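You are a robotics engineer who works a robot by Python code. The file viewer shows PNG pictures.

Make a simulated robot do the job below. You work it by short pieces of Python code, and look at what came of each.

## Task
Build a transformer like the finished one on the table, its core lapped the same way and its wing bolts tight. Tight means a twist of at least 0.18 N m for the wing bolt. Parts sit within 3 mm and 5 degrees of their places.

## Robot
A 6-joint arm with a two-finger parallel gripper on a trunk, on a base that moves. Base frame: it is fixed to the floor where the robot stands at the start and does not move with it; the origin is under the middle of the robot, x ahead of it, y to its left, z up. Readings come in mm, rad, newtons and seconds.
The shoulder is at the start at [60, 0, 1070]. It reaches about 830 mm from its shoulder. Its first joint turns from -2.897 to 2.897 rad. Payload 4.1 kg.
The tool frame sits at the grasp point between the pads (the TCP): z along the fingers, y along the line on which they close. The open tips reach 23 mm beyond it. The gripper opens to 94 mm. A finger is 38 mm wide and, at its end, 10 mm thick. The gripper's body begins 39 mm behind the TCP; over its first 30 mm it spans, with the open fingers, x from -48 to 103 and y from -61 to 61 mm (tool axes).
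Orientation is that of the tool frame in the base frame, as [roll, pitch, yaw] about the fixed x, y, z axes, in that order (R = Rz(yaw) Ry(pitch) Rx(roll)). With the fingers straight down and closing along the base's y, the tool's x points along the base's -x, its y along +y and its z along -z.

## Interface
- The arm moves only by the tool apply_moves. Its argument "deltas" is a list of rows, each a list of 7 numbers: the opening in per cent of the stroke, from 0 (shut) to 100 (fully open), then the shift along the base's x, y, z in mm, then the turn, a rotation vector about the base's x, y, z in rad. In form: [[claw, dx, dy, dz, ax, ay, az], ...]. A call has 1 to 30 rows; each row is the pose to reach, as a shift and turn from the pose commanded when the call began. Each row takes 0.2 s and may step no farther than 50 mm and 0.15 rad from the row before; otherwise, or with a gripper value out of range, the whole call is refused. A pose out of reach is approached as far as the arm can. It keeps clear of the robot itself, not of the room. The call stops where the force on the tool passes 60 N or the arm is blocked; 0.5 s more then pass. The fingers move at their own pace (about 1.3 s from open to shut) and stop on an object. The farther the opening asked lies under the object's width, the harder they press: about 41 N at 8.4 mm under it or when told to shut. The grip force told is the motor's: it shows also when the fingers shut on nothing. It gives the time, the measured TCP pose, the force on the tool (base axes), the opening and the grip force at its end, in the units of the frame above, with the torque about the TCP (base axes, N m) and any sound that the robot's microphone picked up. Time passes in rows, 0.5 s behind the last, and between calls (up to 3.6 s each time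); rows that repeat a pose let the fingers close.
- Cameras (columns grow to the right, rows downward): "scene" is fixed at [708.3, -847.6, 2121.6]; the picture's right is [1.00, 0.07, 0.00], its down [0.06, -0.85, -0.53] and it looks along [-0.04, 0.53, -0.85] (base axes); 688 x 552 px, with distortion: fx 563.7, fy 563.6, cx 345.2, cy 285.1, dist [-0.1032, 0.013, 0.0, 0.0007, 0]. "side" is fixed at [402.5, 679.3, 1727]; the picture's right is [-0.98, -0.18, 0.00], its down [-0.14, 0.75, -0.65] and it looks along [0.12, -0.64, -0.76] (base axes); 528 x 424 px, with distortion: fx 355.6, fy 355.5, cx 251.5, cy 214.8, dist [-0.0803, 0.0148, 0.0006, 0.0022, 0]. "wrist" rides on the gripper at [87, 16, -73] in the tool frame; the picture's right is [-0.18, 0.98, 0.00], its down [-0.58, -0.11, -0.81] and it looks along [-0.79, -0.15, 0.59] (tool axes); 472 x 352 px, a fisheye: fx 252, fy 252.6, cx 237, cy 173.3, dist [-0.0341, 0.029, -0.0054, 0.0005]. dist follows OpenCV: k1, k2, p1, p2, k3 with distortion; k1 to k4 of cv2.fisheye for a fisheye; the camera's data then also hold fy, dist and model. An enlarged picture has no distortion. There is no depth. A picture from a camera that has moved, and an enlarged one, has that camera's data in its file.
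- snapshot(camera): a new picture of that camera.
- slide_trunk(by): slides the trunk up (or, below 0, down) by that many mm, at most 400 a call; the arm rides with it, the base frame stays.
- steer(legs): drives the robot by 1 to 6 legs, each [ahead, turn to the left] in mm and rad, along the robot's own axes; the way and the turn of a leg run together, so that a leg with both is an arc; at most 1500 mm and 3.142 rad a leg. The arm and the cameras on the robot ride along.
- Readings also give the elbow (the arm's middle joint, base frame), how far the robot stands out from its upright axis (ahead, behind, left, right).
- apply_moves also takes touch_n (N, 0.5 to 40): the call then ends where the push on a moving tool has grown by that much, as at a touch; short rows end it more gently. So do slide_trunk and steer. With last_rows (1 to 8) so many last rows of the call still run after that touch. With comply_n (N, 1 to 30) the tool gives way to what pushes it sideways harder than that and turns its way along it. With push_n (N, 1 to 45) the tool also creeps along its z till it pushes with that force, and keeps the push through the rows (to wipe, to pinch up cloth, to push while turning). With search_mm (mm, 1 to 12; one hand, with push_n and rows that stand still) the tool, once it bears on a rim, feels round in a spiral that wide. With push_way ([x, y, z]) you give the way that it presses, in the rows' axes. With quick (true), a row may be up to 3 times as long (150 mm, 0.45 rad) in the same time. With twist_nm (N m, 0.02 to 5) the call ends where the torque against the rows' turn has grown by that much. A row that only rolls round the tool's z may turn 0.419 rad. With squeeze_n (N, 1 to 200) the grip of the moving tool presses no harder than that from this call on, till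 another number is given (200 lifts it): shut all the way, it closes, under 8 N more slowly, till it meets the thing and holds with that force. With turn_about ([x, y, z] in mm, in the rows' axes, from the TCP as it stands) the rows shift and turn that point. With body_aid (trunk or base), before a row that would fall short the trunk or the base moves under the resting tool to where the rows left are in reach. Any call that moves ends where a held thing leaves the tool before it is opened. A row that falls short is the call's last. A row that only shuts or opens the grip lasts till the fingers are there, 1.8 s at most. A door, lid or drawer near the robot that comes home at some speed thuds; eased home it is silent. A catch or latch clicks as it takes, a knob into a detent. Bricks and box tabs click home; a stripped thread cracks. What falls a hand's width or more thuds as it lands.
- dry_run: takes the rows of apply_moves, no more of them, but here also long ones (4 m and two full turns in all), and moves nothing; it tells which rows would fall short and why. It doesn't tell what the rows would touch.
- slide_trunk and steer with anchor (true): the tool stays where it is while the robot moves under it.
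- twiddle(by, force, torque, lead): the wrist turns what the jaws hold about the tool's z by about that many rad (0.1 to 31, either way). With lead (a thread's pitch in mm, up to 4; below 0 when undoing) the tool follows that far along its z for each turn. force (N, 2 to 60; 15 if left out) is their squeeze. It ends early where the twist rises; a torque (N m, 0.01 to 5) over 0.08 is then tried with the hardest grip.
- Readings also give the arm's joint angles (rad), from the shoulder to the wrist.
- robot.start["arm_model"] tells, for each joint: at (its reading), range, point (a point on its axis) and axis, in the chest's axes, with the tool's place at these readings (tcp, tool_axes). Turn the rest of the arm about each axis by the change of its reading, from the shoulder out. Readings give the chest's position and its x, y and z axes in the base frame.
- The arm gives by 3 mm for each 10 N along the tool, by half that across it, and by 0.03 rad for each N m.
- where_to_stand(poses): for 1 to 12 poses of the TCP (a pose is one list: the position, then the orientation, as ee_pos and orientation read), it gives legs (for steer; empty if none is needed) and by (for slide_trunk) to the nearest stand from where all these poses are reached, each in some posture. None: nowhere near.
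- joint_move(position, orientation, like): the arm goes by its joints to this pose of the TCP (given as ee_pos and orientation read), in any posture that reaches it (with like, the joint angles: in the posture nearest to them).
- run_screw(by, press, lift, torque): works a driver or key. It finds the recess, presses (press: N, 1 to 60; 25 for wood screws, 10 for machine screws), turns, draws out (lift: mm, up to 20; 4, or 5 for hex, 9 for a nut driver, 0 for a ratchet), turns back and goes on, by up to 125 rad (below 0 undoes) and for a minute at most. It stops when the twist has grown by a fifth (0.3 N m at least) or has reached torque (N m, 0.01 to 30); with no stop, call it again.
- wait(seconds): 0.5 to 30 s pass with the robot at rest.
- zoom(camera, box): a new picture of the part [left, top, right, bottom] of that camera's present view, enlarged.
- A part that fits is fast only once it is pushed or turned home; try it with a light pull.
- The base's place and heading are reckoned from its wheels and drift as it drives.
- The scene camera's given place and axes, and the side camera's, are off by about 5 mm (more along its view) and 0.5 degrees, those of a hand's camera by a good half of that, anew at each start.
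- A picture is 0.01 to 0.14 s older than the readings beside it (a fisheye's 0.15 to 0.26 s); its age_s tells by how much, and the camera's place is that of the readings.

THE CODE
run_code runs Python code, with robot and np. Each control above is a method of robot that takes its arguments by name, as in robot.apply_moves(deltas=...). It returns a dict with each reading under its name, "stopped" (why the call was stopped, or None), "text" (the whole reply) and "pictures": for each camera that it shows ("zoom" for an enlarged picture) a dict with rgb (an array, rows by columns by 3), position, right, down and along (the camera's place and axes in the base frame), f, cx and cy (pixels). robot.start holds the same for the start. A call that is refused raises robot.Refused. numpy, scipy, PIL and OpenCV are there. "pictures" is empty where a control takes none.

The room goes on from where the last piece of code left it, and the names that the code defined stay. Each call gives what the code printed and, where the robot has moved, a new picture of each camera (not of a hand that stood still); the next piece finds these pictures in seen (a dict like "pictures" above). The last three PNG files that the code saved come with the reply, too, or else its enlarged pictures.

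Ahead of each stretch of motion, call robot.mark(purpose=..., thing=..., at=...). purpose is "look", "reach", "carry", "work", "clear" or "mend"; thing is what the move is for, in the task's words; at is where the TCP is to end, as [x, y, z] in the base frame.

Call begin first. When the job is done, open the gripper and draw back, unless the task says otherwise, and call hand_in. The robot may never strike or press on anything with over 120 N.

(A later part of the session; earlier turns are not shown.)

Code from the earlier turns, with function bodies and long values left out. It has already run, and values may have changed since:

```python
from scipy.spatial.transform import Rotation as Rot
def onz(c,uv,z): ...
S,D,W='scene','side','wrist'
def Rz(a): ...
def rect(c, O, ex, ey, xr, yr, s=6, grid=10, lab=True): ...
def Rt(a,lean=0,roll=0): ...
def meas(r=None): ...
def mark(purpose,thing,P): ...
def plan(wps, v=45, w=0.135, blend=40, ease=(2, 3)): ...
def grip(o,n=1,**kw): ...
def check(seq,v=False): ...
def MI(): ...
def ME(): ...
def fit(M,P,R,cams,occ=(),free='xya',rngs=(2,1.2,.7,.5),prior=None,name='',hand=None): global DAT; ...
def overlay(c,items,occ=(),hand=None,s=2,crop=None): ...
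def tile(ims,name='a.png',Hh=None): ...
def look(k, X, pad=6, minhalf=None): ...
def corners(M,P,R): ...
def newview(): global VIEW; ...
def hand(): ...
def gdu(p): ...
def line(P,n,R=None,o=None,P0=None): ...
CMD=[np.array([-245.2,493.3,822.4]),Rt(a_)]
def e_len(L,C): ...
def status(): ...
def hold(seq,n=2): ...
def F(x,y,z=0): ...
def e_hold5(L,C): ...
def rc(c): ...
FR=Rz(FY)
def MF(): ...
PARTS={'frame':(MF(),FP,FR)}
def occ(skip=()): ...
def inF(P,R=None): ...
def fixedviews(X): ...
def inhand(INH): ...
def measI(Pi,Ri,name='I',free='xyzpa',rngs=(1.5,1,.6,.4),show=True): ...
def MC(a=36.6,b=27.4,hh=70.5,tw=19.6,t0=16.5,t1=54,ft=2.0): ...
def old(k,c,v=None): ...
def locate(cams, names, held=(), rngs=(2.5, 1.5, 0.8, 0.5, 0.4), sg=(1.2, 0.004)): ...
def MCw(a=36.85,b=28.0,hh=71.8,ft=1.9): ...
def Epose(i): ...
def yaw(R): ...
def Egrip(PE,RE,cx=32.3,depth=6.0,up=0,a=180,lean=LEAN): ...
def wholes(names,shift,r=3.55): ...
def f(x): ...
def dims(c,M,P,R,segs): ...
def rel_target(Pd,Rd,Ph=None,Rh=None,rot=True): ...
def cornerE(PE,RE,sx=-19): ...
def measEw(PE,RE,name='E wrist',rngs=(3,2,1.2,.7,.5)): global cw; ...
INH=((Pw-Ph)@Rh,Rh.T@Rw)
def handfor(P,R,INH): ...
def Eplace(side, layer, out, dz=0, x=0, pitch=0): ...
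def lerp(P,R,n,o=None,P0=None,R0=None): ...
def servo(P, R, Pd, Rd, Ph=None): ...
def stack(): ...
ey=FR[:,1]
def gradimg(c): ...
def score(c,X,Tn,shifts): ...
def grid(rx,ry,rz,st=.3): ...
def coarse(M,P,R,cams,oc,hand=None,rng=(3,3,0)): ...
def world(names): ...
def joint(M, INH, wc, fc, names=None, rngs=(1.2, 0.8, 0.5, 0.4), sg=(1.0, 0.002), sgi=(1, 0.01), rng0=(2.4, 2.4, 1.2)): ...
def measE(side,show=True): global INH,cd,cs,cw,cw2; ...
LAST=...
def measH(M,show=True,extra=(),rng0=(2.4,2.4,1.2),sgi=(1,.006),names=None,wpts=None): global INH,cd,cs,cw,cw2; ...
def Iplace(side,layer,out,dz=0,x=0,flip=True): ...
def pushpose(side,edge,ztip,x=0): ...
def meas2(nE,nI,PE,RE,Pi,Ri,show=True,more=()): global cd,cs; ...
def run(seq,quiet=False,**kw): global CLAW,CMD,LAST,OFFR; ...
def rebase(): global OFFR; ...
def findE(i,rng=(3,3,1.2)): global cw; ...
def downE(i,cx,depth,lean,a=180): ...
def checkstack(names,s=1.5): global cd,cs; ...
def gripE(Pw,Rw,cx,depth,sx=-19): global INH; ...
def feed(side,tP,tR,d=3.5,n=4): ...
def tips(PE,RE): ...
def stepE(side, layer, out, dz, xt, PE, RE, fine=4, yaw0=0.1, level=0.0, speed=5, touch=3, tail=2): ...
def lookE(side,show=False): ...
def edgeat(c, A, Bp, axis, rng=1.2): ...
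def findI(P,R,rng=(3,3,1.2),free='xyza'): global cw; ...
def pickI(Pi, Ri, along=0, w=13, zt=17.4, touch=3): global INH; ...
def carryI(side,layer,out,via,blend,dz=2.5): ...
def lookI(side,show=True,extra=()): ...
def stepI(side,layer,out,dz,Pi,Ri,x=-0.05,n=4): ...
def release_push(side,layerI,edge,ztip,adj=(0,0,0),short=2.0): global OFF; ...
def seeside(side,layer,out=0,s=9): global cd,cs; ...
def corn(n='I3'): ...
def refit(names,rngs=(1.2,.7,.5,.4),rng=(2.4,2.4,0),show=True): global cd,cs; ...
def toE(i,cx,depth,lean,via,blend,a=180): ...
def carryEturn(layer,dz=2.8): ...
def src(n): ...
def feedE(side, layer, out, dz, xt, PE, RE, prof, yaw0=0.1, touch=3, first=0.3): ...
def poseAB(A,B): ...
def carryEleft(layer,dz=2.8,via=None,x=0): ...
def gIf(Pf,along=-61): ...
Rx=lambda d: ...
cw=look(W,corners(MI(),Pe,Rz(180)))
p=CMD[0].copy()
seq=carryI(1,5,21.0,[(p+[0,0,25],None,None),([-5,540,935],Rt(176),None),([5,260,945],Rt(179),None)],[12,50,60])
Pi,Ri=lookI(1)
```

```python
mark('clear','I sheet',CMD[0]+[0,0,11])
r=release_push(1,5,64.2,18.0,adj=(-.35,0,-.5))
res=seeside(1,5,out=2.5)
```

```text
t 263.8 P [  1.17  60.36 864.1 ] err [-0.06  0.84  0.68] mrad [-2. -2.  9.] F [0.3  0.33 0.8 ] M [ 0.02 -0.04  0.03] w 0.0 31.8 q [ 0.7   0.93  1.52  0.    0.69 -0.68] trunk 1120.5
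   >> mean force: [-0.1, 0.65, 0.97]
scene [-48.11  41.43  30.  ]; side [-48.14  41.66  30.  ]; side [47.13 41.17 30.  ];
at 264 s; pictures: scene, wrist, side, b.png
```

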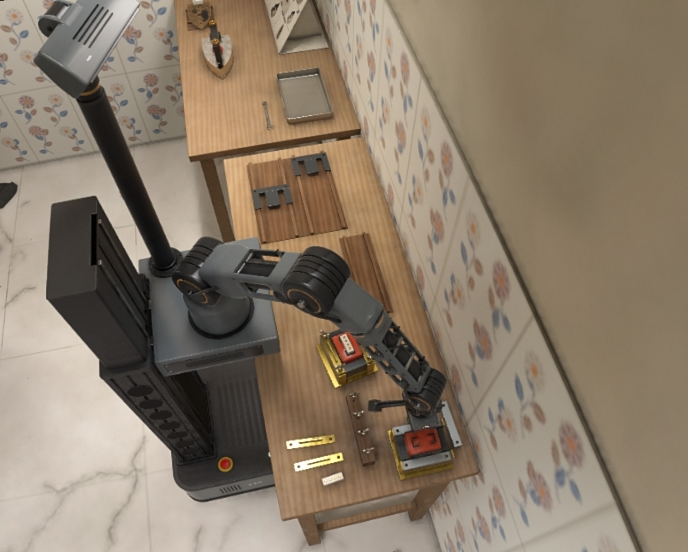

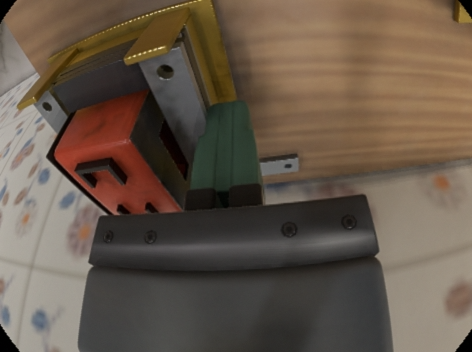

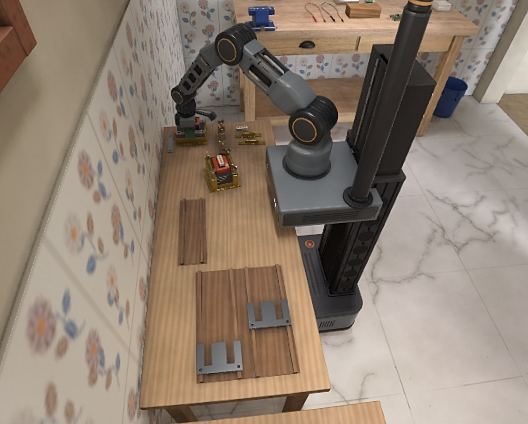

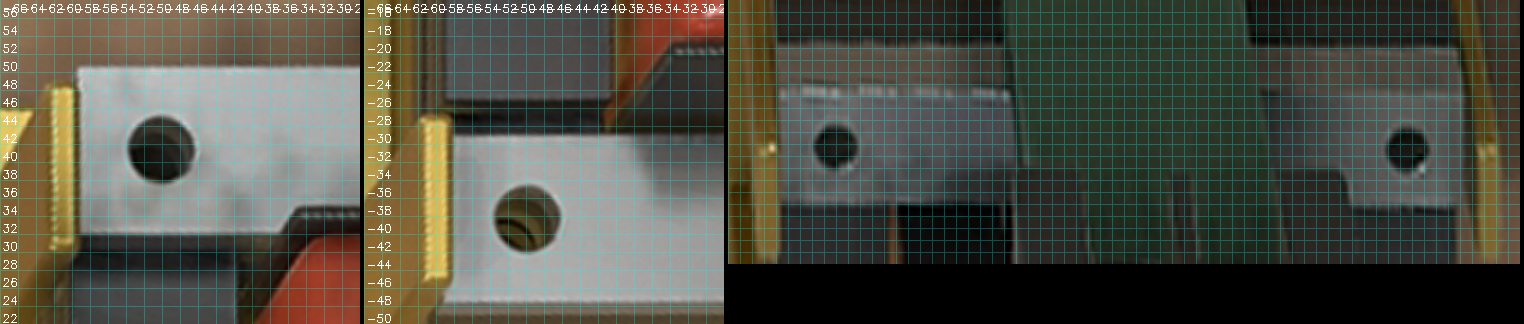

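```python
r=run(hold(line(CMD[0]-ey*3.05,5)),touch_n=6); newview()
res=seeside(1,5,out=0)
```

```text
t 265.4 P [  1.27  57.42 865.5 ] err [0.08 0.95 2.08] mrad [-2. -2.  9.] F [0.04 0.51 1.2 ] M [-0.02 -0.02  0.03] w 0.0 32.1 q [ 0.71  0.93  1.51 -0.    0.7  -0.68] trunk 1120.5
   >> mean force: [-0.85, 0.61, 0.65]
scene [-48.01  38.54  30.  ]; side [-47.99  38.86  30.  ]; side [47.22 38.23 30.  ];
at 265 s; pictures: scene, wrist, side, b.png
```

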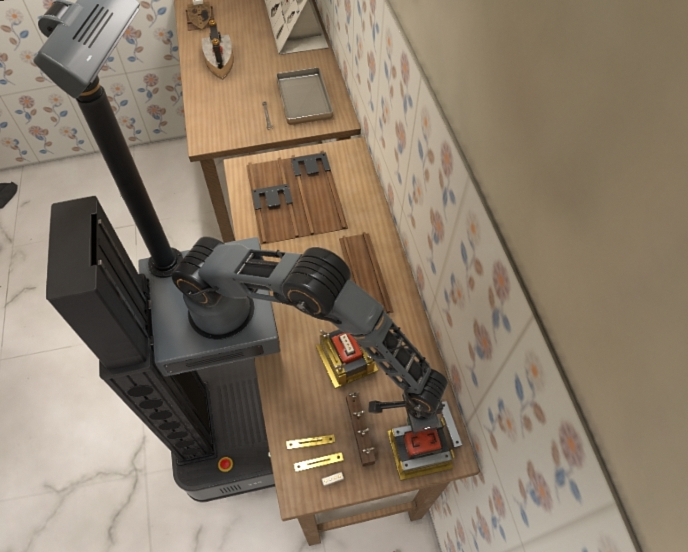

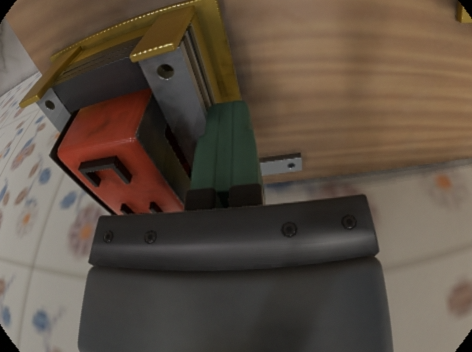

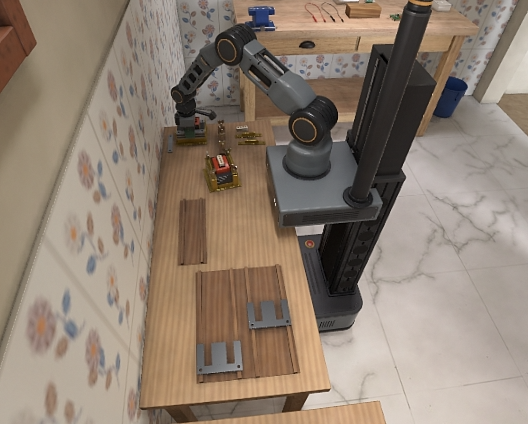

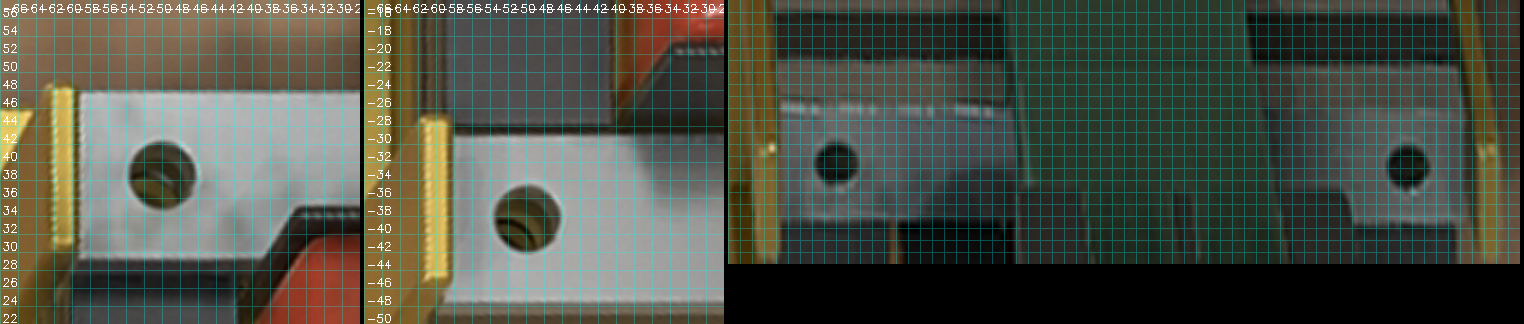

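```python
PARTS['E4']=(ME(),F(-.3,38.7,24.1),FR.copy()); PARTS['I5']=(MI(),F(-.4,38.5,30.1),FR@Rz(-.3))
p=CMD[0].copy()
ok=toE(3,32.4,6.0,27,[(p+[0,5,6],None,0),(p+[-2,20,75],None,10),([-70,290,965],Rt(180,10),32),([-160,680,945],'g',32)],[4,30,80,80])
if ok:
    Pw,Rw=downE(3,32.4,6.0,27)
    tile([overlay(cw,[(ME(),Pw,Rw)],hand=hand(),s=1)],'b.png')
    refit(['I5','I4','coil'],rng=(1,1,0))
```

```text
rows 25 wrist dist 346..562 ik err 0.0 margins [1.85 0.97 0.31 2.4  0.92 2.26] max dq [0.13 0.12 0.15 0.06 0.04 0.09] end [-1.02  1.09  0.    1.29  0.46  1.07  0.74]
t 270.6 P [-191.75  863.88  859.2 ] err [-0.56  2.23  1.3 ] mrad [ 3. -6.  8.] F [-0.11 -0.38 -0.2 ] M [-0.04  0.02  0.  ] w 32.4 0.0 q [-1.02  1.08  1.29  0.46  1.07  0.74] trunk 1120.5
   >> mean force: [-0.48, 0.19, -0.21]
E wrist P [-218.08  860.8   817.36] rpy [0.   0.   0.08] n [357] med 0.62
[32.99  3.07 12.66] [ -0.44  -2.95 -18.63]
t 272.4 P [-190.94  857.62  841.2 ] err [ 0.69 -1.09  1.93] mrad [ 1. -6.  9.] F [-0.44  0.65  0.  ] M [-0.02  0.01  0.  ] w 28.2 0.0 q [-1.02  1.11  1.3   0.47  1.03  0.73] trunk 1120.5
   >> mean force: [-0.08, -0.09, -0.48]
E wrist P [-217.65  859.68  818.4 ] rpy [0.   0.   0.19] n [340] med 0.47
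corner [32.44 -1.17 -6.11] [179.87 -26.69 179.83]
I5 P [  1.76  38.88 853.25] rpy [ 0.    0.   -0.98] n [179, 230] med 0.39
   in frame [-0.37 38.34 30.1 ] [ 0.    0.   -0.15]
I4 P [  0.74 -37.66 847.25] rpy [ 0.    0.   -0.69] n [219, 122] med 0.42
   in frame [ -0.29 -38.21  24.1 ] [0.   0.   0.13]
coil P [  1.05   0.89 877.45] rpy [ 0.    0.   -0.53] n [204, 187] med 1.24
   in frame [-0.53  0.34 54.29] [0.  0.  0.3]
at 272 s; pictures: scene, wrist, side, b.png, a.png
```

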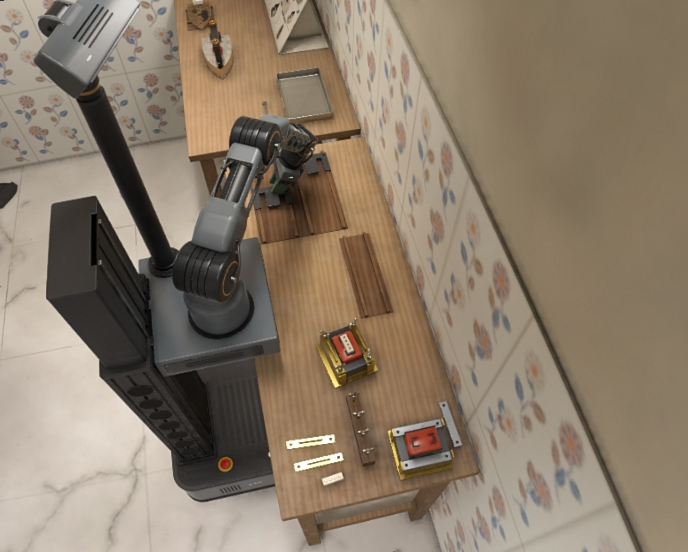

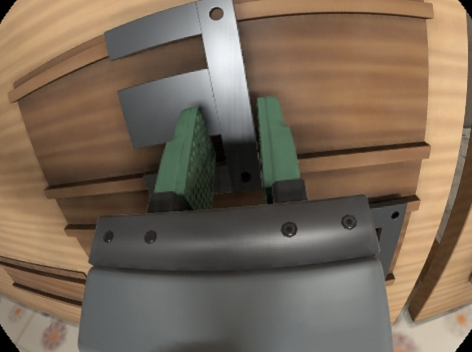

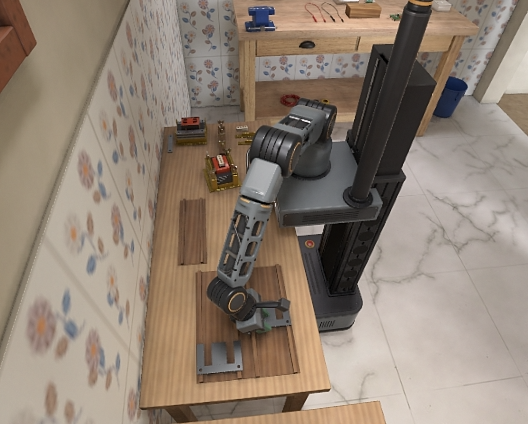

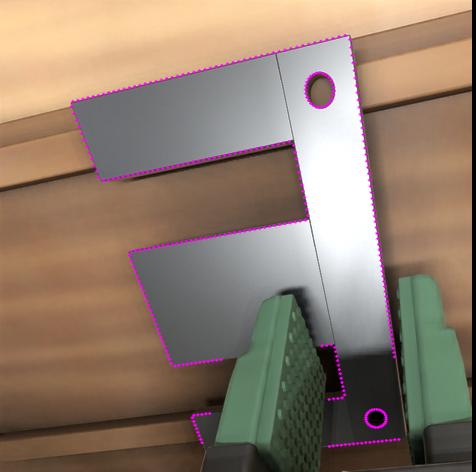

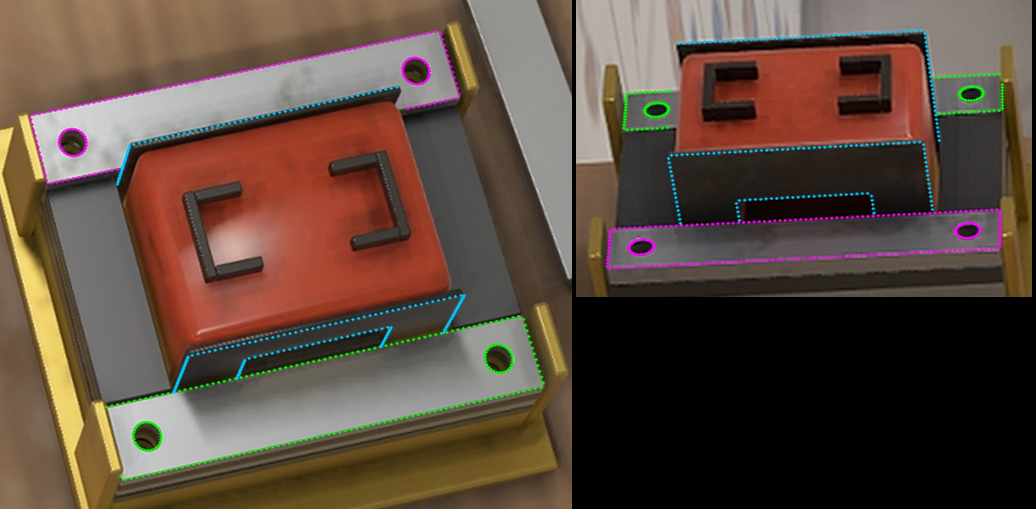

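```python
gripE(Pw,Rw,32.4,6.0); print(LAST['width'])
tP,tR=handfor(*Eplace(-1,5,83.5,dz=2.0,x=-2.4),INH); p=CMD[0]
seq=plan([(p+[0,0,20],None,None),(p+[5,-20,70],None,None),([-90,620,985],Rt(150,27),None),([-50,300,1000],Rt(85,27),None),([-50,20,995],Rt(20,27),None),(tP+[-5,-4,80],tR,None),(tP,None,None)],blend=[10,25,80,80,60,40],ease=(2,4))
seq=hold(seq+feed(-1,tP,tR))
if LAST['width']>15 and check(seq):
    mark('carry','E sheet',seq[-1][0]+ey*63); run(seq); newview(); PE,RE=lookE(-1,True)
```

```text
t 273.6 P [-192.64  861.85  840.3 ] err [-0.97  1.97  0.92] mrad [ 1. -6.  9.] F [-0.77 -0.51  1.  ] M [-0.07  0.   -0.02] w 18.8 40.9 q [-1.02  1.11  1.29  0.47  1.03  0.73] trunk 1120.5
   >> mean force: [0.16, 0.31, 0.35]
18.8
rows 38 wrist dist 362..591 ik err 0.0 margins [1.79 0.92 0.38 2.21 0.93 1.27] max dq [0.12 0.12 0.18 0.04 0.04 0.12] end [1.06 1.13 0.   1.12 0.61 0.74 1.68]
t 281.7 P [ -28.35 -116.42  879.  ] err [-0.05  1.05  0.61] mrad [-6.  4.  3.] F [ 0.55 -0.26 -2.9 ] M [-0.04  0.08 -0.01] w 18.6 41.0 q [1.06 1.12 1.13 0.61 0.74 1.68] trunk 1120.5
   >> mean force: [0.15, -0.34, -3.4]
hand-cmd [1.16 0.78 0.9 ] [-3.  1.  5.] corr [ 1.61  0.09 -0.08] [ 3. -2.  1.] inhand [-0.26 -0.05  0.61] [ 7. -5.  3.] n [292, 625, 178, 915, 99, 355] med 0.74
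   in frame [  -1.83 -117.7    33.26] [  -0.25   -0.35 -179.67] INH [12.25  0.15 31.73]
tips under [ 54.75 -50.65  27.21] [ -2.24 -50.97  27.56] [-59.24 -51.3   27.91]
at 282 s; pictures: scene, wrist, side, a.png
```

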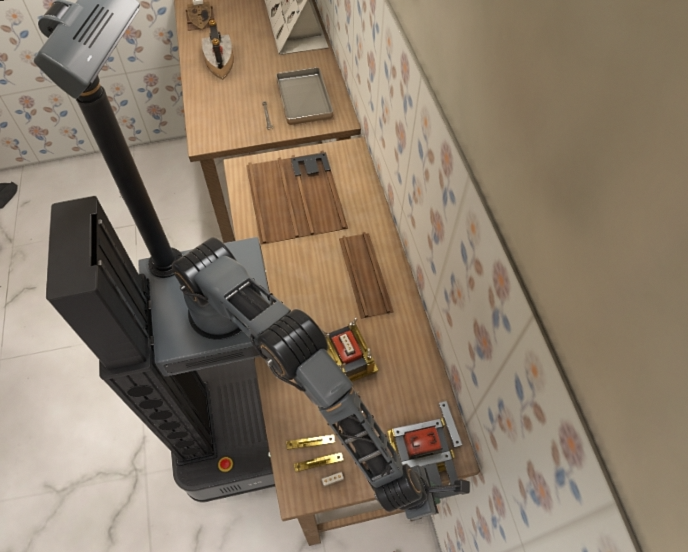

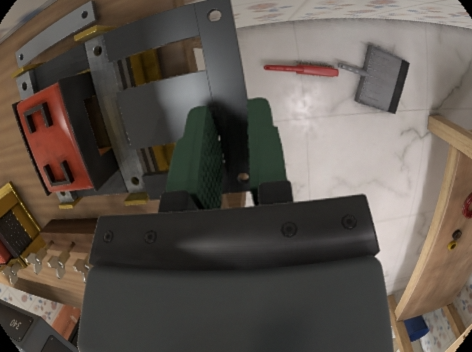

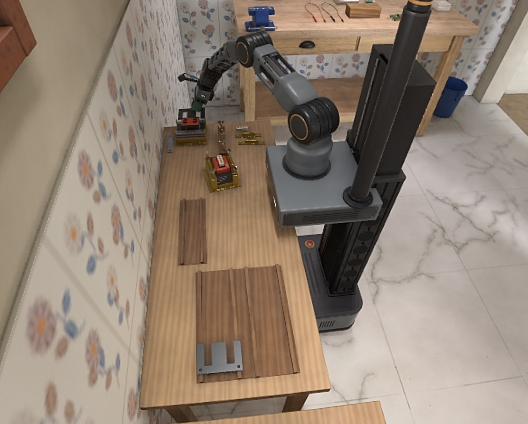

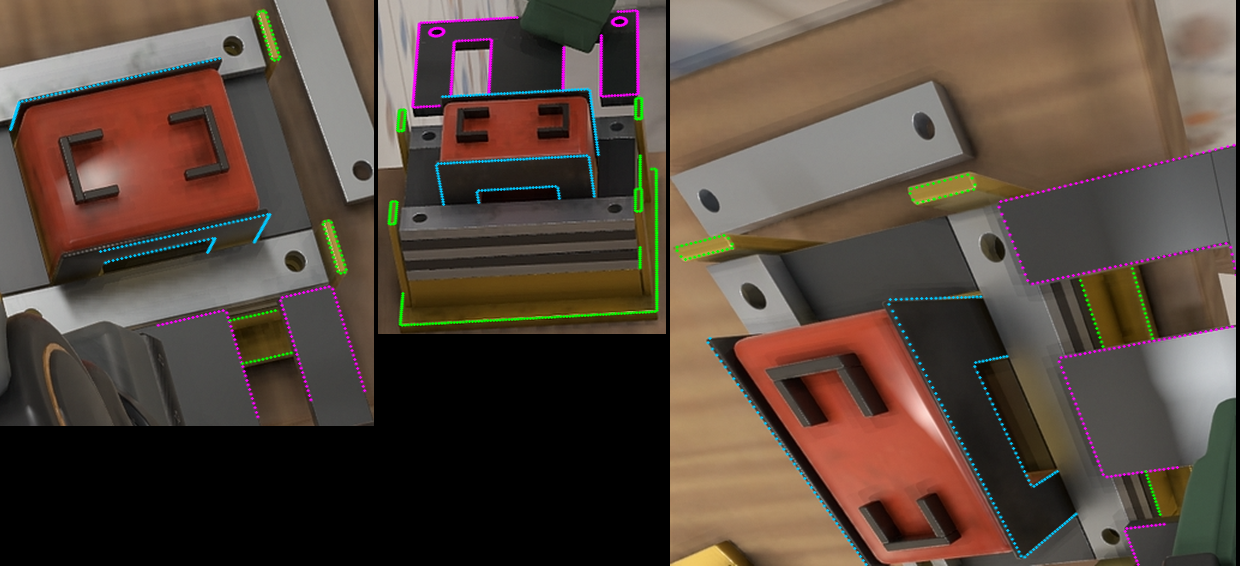

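```python
r=feedE(-1,5,59.0,2.3,-0.05,PE,RE,[(6,.8),(None,2.6),(2.1,.7)],yaw0=0.1)
PE,RE=lookE(-1,True)
```

```text
move [ 1.78 20.5  -0.81]
t 285.9 P [-27.34 -97.58 877.7 ] err [-1.12 -0.58  0.13] mrad [-6.  4.  7.] F [-0.65  0.29 -3.5 ] M [-0.07  0.09  0.  ] w 18.6 40.5 q [1.04 1.07 1.24 0.65 0.68 1.64] trunk 1120.5
   >> mean force: [-0.03, 0.23, -2.64]
hand-cmd [1.29 0.34 0.8 ] [-3.  2. 10.] corr [2.6  0.54 0.01] [ 3. -2.  2.] inhand [-0.09  0.05  0.16] [ 4. -0.  2.] n [298, 425, 224, 609, 100, 308] med 0.74
   in frame [  0.07 -97.66  32.15] [  -0.51   -0.41 -179.63] INH [12.16  0.2  31.89]
tips under [ 56.59 -30.54  26.35] [ -0.4  -30.91  26.75] [-57.4  -31.28  27.16]
at 286 s; pictures: scene, wrist, side, a.png
```

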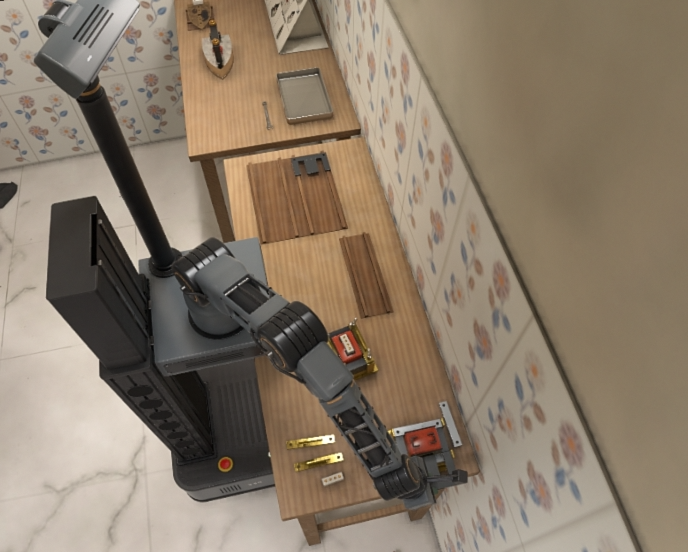

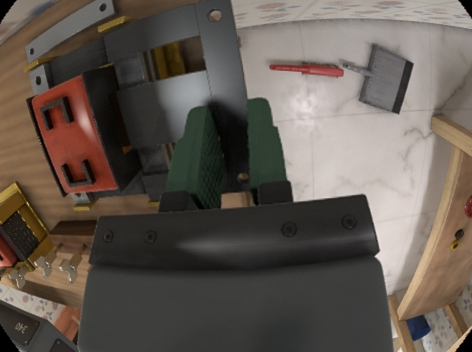

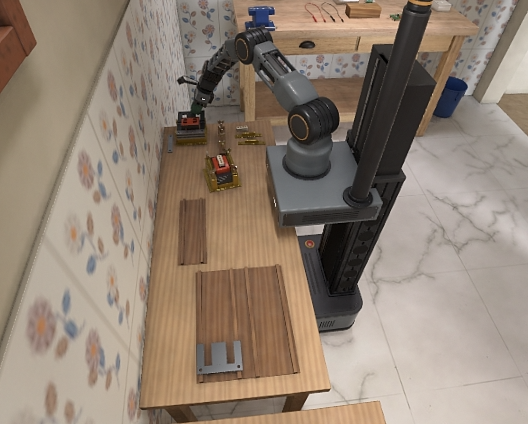

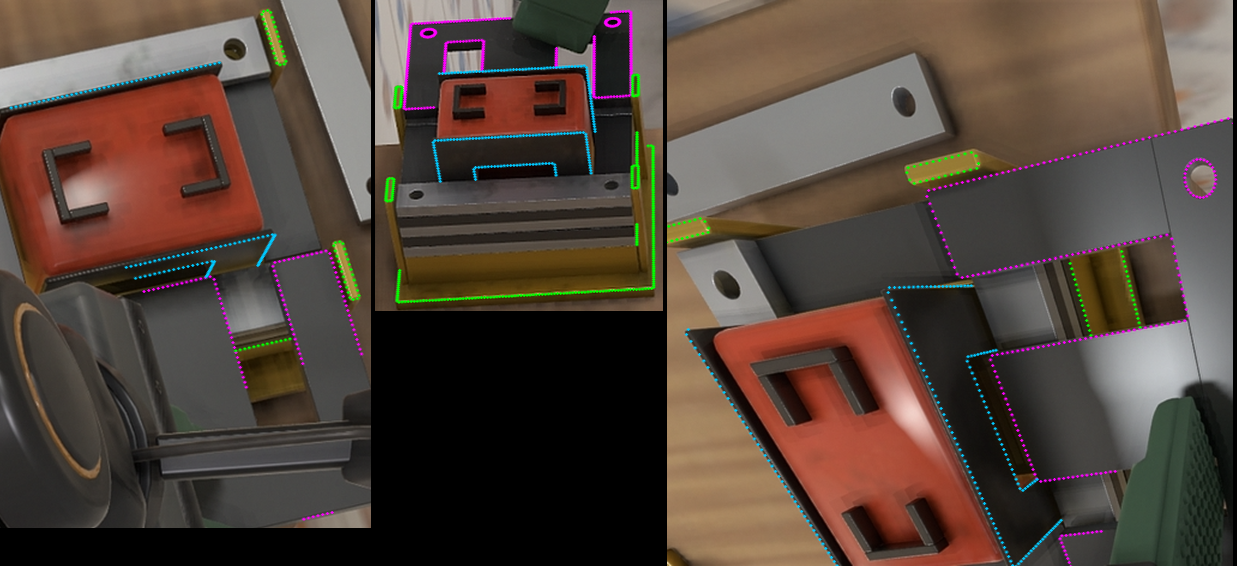

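```python
r=feedE(-1,5,16.6,1.5,0.0,PE,RE,[(5.6,.8),(None,2.4),(3.5,.7)],yaw0=0.2,touch=5)
PE,RE=lookE(-1,True)
```

```text
move [-0.07 42.84 -0.5 ]
t 292.1 P [-26.01 -52.82 876.7 ] err [-0.35  1.34 -0.37] mrad [3. 5. 6.] F [-0.52 -1.1  -2.4 ] M [-0.05  0.1   0.06] w 18.6 41.0 q [1.   0.98 1.44 0.74 0.58 1.58] trunk 1120.5
   >> mean force: [-0.73, -0.18, -2.82]
hand-cmd [1.44 0.48 0.4 ] [4. 5. 7.] corr [ 2.45 -0.66  0.92] [3. 0. 1.] inhand [-0.37 -0.39  0.28] [-2. -0.  0.] n [196, 352, 176, 191, 51, 250] med 0.56
   in frame [ -0.13 -54.29  30.76] [ -0.8   -0.59 179.94] INH [11.8  -0.19 32.17]
tips under [56.88 12.43 25.1 ] [-0.12 12.48 25.69] [-57.11  12.54  26.28]
at 292 s; pictures: scene, wrist, side, a.png
```

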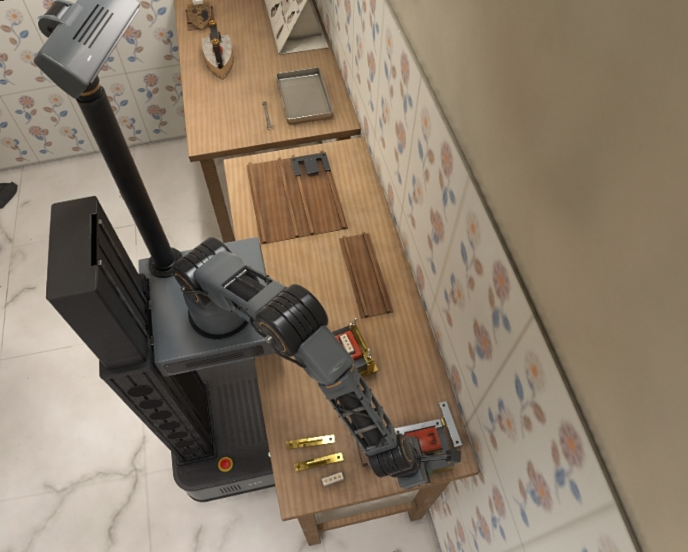

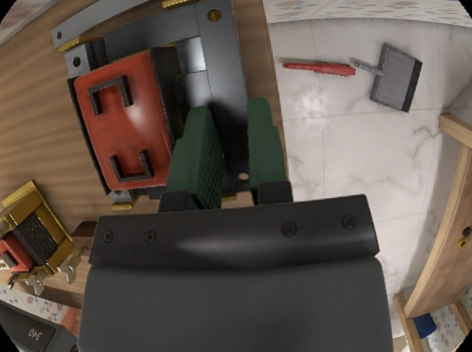

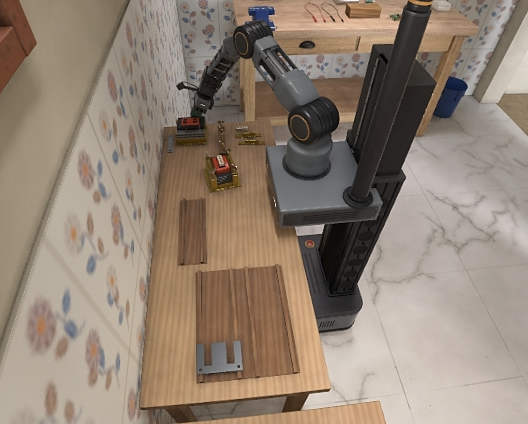

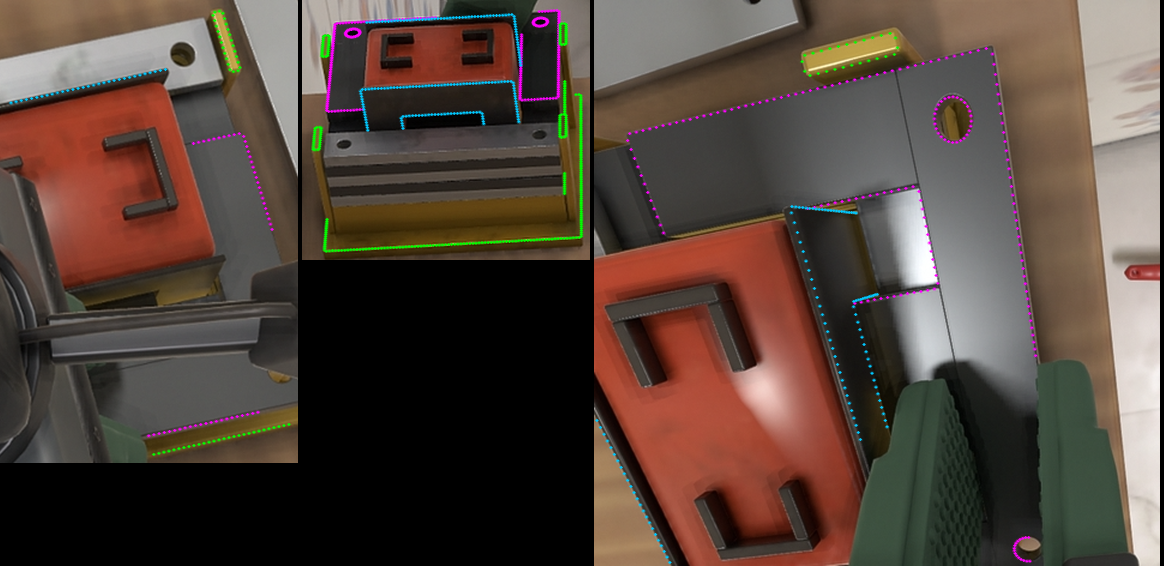

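```python
M,P,R=PARTS['frame']; print([np.round(b,1) for b in M['b']]); print(PARTS['Ib'][1],yaw(PARTS['Ib'][2]))
Pb,Rb=PARTS['Ib'][1:]
X=np.array([[40,-40,800],[140,-40,800],[40,210,800],[140,210,800.]])
cs,cd=fixedviews(X)
tile([rect(c,[0,0,800.1],[1,0,0],[0,1,0],(30,150),(-30,210),s=3,grid=10) for c in (cs,cd)],'b.png')
```

```text
[array([[-63.5, -59.4, -23. ],
       [ 63.5,  59.4, -17.5]]), array([[-56.9,  28.8, -18. ],
       [ 56.9,  47.7,   0. ]]), array([[-56.9, -47.7, -18. ],
       [ 56.9, -28.8,   0. ]]), array([[-56.9, -29. , -18. ],
       [-38.1,  29. ,   0. ]]), array([[ 38.1, -29. , -18. ],
       [ 56.9,  29. ,   0. ]]), array([[ 58.1,  29.2, -18. ],
       [ 61.1,  47.3,  34.3]]), array([[ 58.1, -47.3, -18. ],
       [ 61.1, -29.2,  34.3]]), array([[-61.1,  29.2, -18. ],
       [-58.1,  47.3,  34.3]]), array([[-61.1, -47.3, -18. ],
       [-58.1, -29.2,  34.3]])]
[ 91.19  43.88 806.12] -88.3106972052906
at 292 s; pictures: b.png
```

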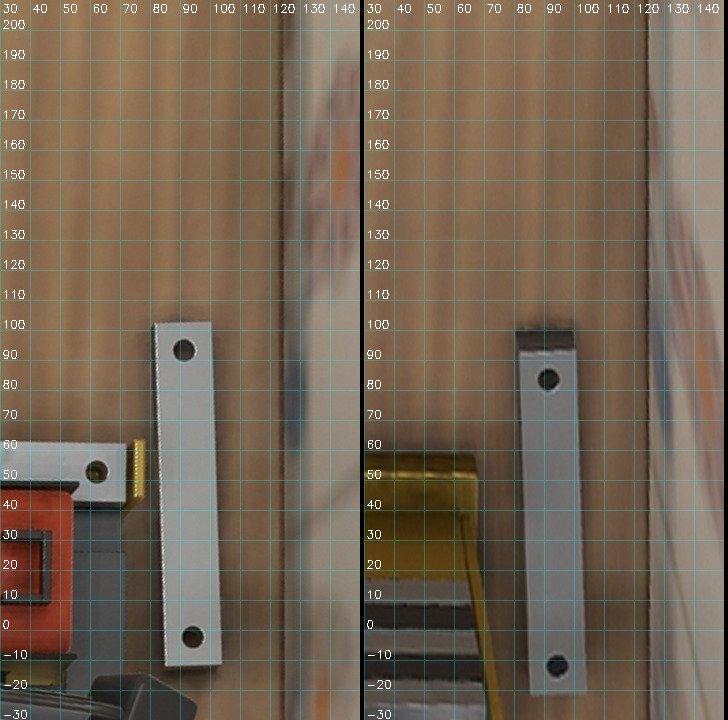

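```python
Ry=lambda d: Rot.from_euler('y',d,degrees=True).as_matrix()
def bx(x0,x1,y0,y1,z0,z1): return np.array([[x,y,z] for x in (x0,x1) for y in (y0,y1) for z in (z0,z1)],float)
HPTS=np.vstack([bx(65,108,-6,38,-100,-50),bx(-27,27,-48,48,-100,-39),bx(-48,-27,-20,20,-100,-42),[[45*np.cos(t),45*np.sin(t),z] for t in np.arange(0,6.28,.4) for z in (-100,-220)]])
def wall(seq): return max((HPTS@R.T+P)[:,0].max() for P,R,_ in seq)
R=Ry(-22)@Rt(90); g=np.array([90.3,97,806.1+25.07]); pre=g+[0,0,7]
p=CMD[0]+[0,0,-.4]
mark('clear','E sheet',CMD[0]+[0,0,55])
run(line(p,1),quiet=True); grip(23.5,quiet=True)
PARTS['E5']=(ME(),F(-.1,-54.3,30.15),FR@Rz(180))
seq=hold(plan([(p+[0,-1,22],None,23.5),(p+[-2,-3,62],None,23.5),([20,60,940],Ry(-25)@Rt(55),0),([80,108,895],R,0),(pre,None,0)],blend=[8,20,40,20],ease=(3,3)))
print('wall',wall(seq))
if check(seq) and wall(seq)<125:
    run(seq[:4],quiet=True); mark('reach','I sheet',g); run(seq[4:]); newview()
    refit(['E5'],rng=(1.2,1.2,0)); print(hand()[0],pre)
    X=np.array([[40,40,800],[140,40,800],[40,140,880],[140,140,880.]])
    cs,cd=fixedviews(X); cw=look(W,corners(MI(),Pb,Rb))
    tile([cs['rgb'],cd['rgb'],overlay(cw,[(MI(),Pb,Rb)],hand=hand(),s=1)],'b.png')
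```

```text
wall 120.19516787598522
rows 19 wrist dist 480..535 ik err 0.0 margins [1.86 1.04 0.85 2.13 1.36 1.37] max dq [0.04 0.08 0.06 0.03 0.03 0.12] end [0.62 1.02 0.   1.5  0.63 0.37 0.4 ]
t 297.7 P [ 89.    97.39 838.2 ] err [-1.3   0.39  0.03] mrad [-4.  4.  7.] F [ 0.05 -0.54  0.  ] M [0.01 0.03 0.01] w 0.1 31.5 q [0.62 1.01 1.5  0.62 0.37 0.4 ] trunk 1120.5
   >> mean force: [0.07, 0.34, -0.01]
E5 P [  0.64 -52.76 853.3 ] rpy [  0.     0.   179.12] n [346, 139] med 0.91
   in frame [ -0.16 -53.31  30.15] [  0.     0.   179.95]
[ 89.31  97.66 838.43] [ 90.3   97.   838.17]
at 298 s; pictures: scene, wrist, side, a.png, b.png
```

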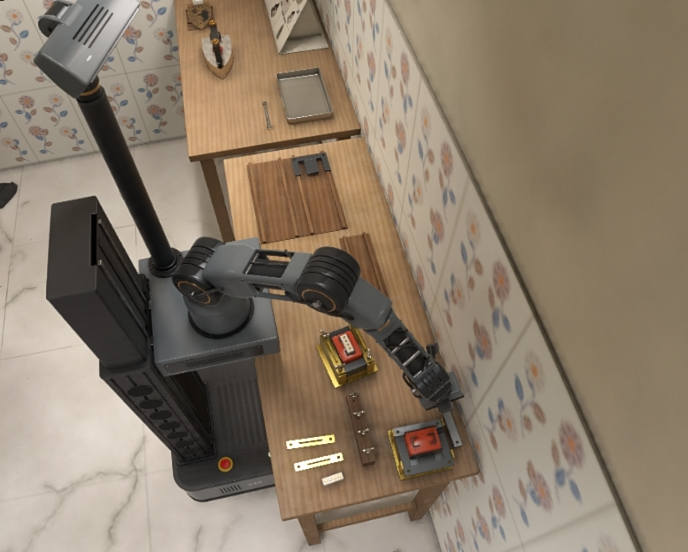

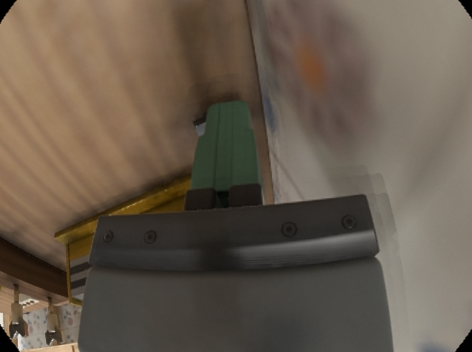

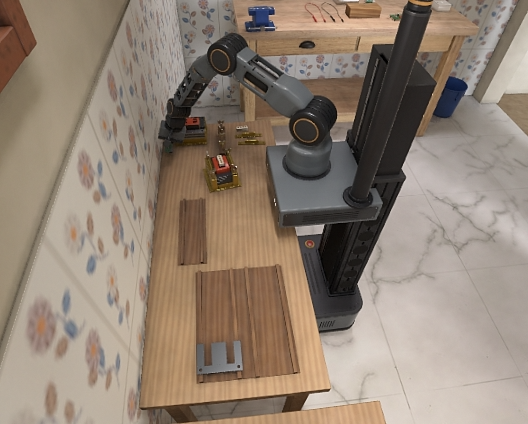

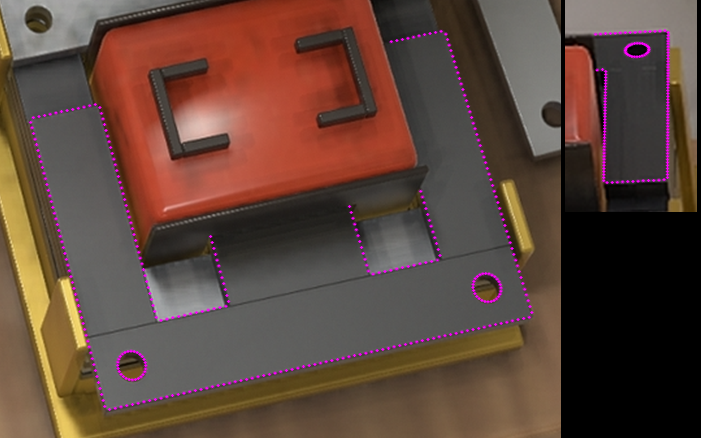

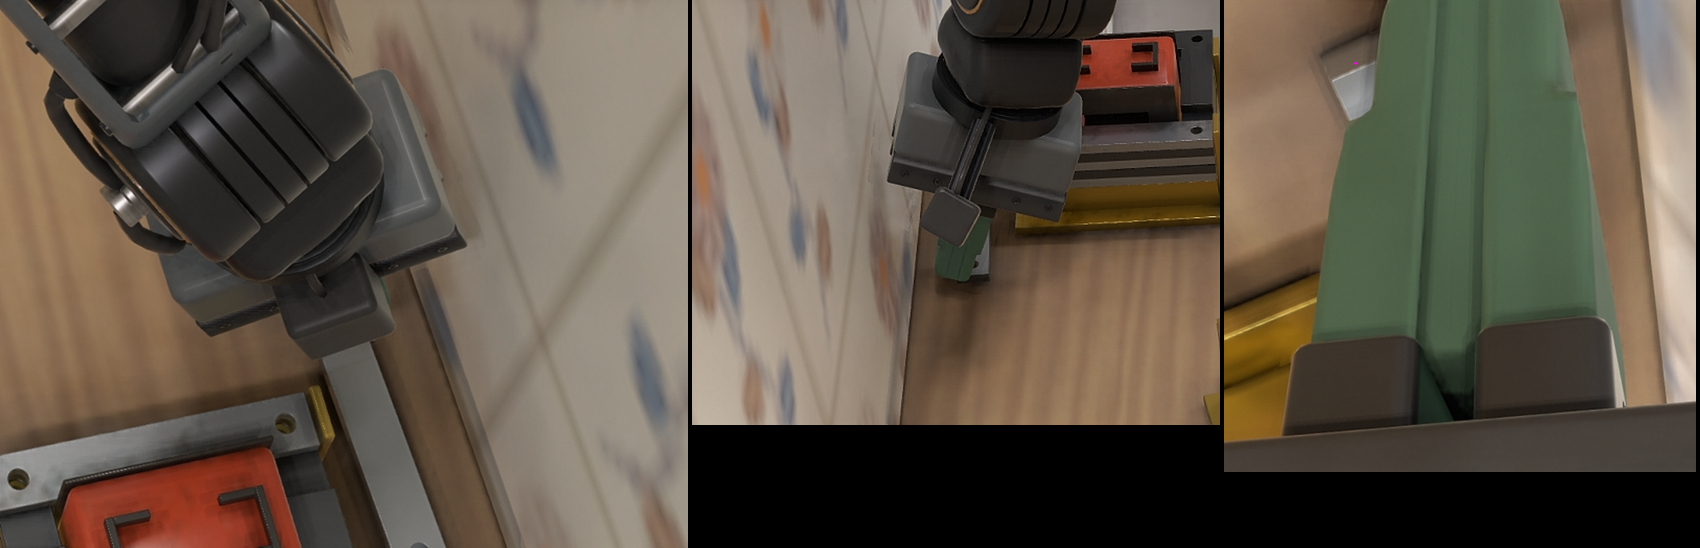

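```python
p=CMD[0].copy()
r=run(line(p+[0,0,-9],4),touch_n=2.5)
if r['stopped']:
    p=CMD[0].copy(); z=p[2]
    seq=[(p,CMD[1],0)]*2+plan([([82,168,z],None,0),([46,205,z],None,0)],v=9,blend=[14],ease=(2,2))
    mark('work','I sheet',seq[-1][0])
    r=run(seq,push_n=7,push_way=[0,0,-1]); newview()
    CMD[0][2]=meas(r)[0][2]-0.5; OFFR=np.zeros(3)
    X=np.array([[0,0,800],[130,0,800],[0,230,820],[130,230,820.]])
    cs,cd=fixedviews(X); tile([cs['rgb'],cd['rgb']],'b.png'); print(r['text'][:900])
```

```text
t 299.3 P [ 89.41  97.38 831.  ] err [-0.89  0.38  0.03] mrad [-2.  4.  5.] F [-0.44  0.65 -0.3 ] M [ 0.03 -0.01  0.02] w 0.1 31.9 q [0.62 1.03 1.49 0.63 0.37 0.39] trunk 1120.5
   >> stopped in row 4: the force on the tool changed by as much as was asked; the commanded pose now lies on the row's line, as far along as the tool got
STOPPED, cmd [ 90.3   97.   830.97]
t 303.5 P [ 45.39 203.   830.8 ] err [-0.61 -2.   -0.17] mrad [-2. -2.  4.] F [ 2.06 -1.53  5.7 ] M [-0.06 -0.06  0.03] w 0.1 31.4 q [ 0.47  0.87  1.9   1.42  0.17 -0.28] trunk 1120.5
time_s: 303.5
ee_pos: [854.2, -267.6, 830.8]
orientation: [2.756, 0.002, 1.853]
contact_force: [2.4, -0.9, 5.7]
torque: [-0.04, -0.07, 0.03]
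width: 0.1
grasp_force: 31.4
joint angles: [0.469, 0.866, 0.0, 1.901, 1.417, 0.168, -0.278]
elbow: [638.0, -255.4, 1293.7]
joints allow a turn about the tool's z of: [3.316, -2.793]
trunk travel left (down, up): [-550.0, 40.0]
robot x, y, heading: [321.4, -227.1, 0.289]
stands out: [530.0, 261.0, 270.0, 268.0]
chest position: [320.8, -227.1, 1120.5]
chest axes: [[0.9586, 0.2846, 0.0002], [-0.2846, 0.9586, -0.0001], [-0.0002, 0.0, 1.0]]
at 304 s; pictures: scene, wrist, side, b.png
```

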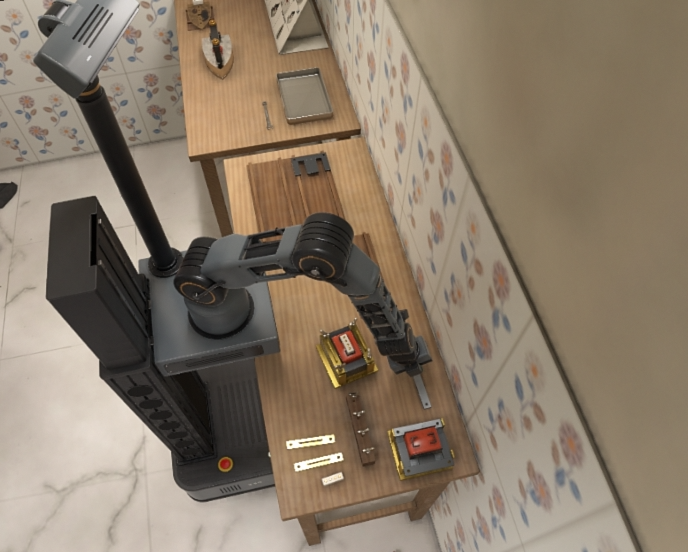

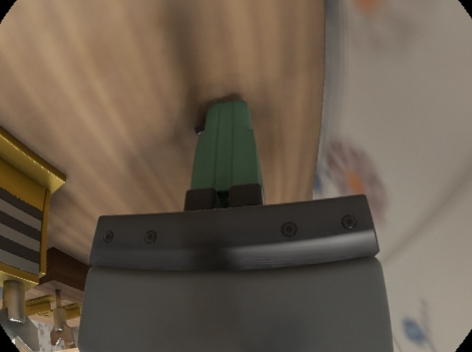

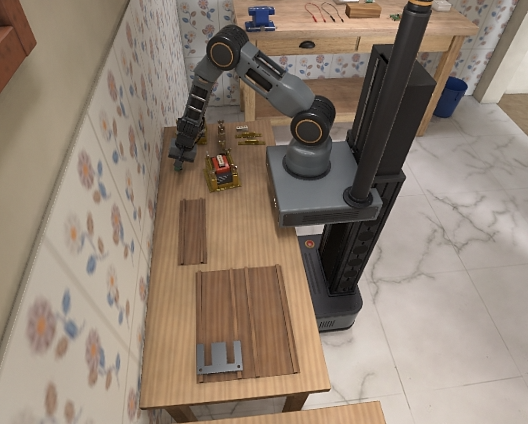

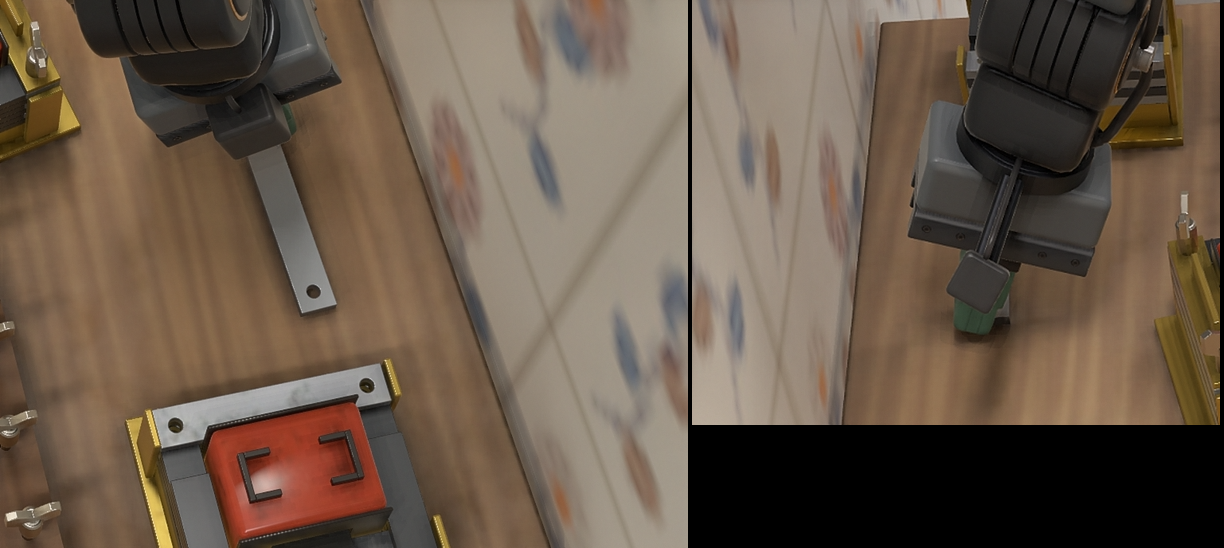

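```python
PARTS.pop('Ib',None)
hB=onz(cs,np.array([313.,291.]),806.1) if False else None
cands=[]
for a in (90,92,94,96,98):
    R=Rz(a); P0=np.array([45.5,203,806.1])-R[:,0]*53
    P=coarse(MI(),P0,R,[cs],[],hand(),rng=(4,6,0)); P,R=fit(MI(),P,R,[cs],free='xya',rngs=(2,1.2,.7,.5),hand=hand(),name='Ib'); cands.append((P,R))
Pb=np.median([c[0] for c in cands],0); Rb=Rz(np.median([yaw(c[1]) for c in cands]))
tile([overlay(cs,[(MI(),Pb,Rb)],hand=hand(),s=1)],'b.png')
```

```text
Ib P [ 47.55 151.29 806.1 ] rpy [ 0.    0.   91.77] n [157] med 0.28
Ib P [ 47.55 151.29 806.1 ] rpy [ 0.    0.   91.77] n [157] med 0.28
Ib P [ 47.55 151.29 806.1 ] rpy [ 0.    0.   91.77] n [157] med 0.28
Ib P [ 47.55 151.29 806.1 ] rpy [ 0.    0.   91.77] n [157] med 0.28
Ib P [ 49.18 151.54 806.1 ] rpy [ 0.    0.   97.59] n [68] med 1.66
at 304 s; pictures: b.png
```

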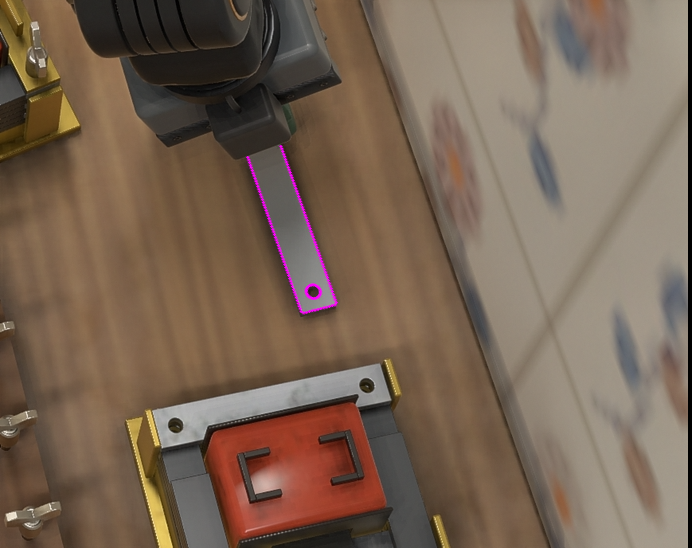

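```python
p=CMD[0].copy(); gR=Rt(yaw(Rb)); pre=Pb+[0,0,17.4+15]
seq=hold(plan([(p+[0,0,12],None,0),(pre+[0,14,4],Ry(-4)@gR,28),(pre,gR,32)],v=25,blend=[6,6],ease=(1,2)))
mark('reach','I sheet',Pb+[0,0,17.4])
if check(seq) and wall(seq)<125:
    run(seq); newview(); Pi,Ri=findI(Pb,Rb); print(hand()[0])
    tile([overlay(cw,[(MI(),Pi,Ri)],hand=hand(),s=1)],'b.png')
```

```text
rows 7 wrist dist 437..514 ik err 0.0 margins [2.36 1.09 0.67 1.7  1.38 1.95] max dq [0.01 0.04 0.11 0.76 0.17 0.73] end [0.5  0.97 0.   1.55 0.   0.62 1.05]
t 305.4 P [ 46.16 151.   836.1 ] err [-1.4  -0.29 -2.4 ] mrad [-3.  2. 10.] F [ 0.74 -0.32  0.8 ] M [-0.02  0.02  0.  ] w 32.2 0.1 q [ 0.5   0.97  1.55 -0.01  0.62  1.04] trunk 1120.5
   >> mean force: [0.14, -0.04, -0.17]
I wrist P [ 46.15 150.83 805.65] rpy [ 0.    0.   91.97] n [189] med 0.35
[ 46.94 150.15 836.05]
at 305 s; pictures: scene, wrist, side, b.png
```

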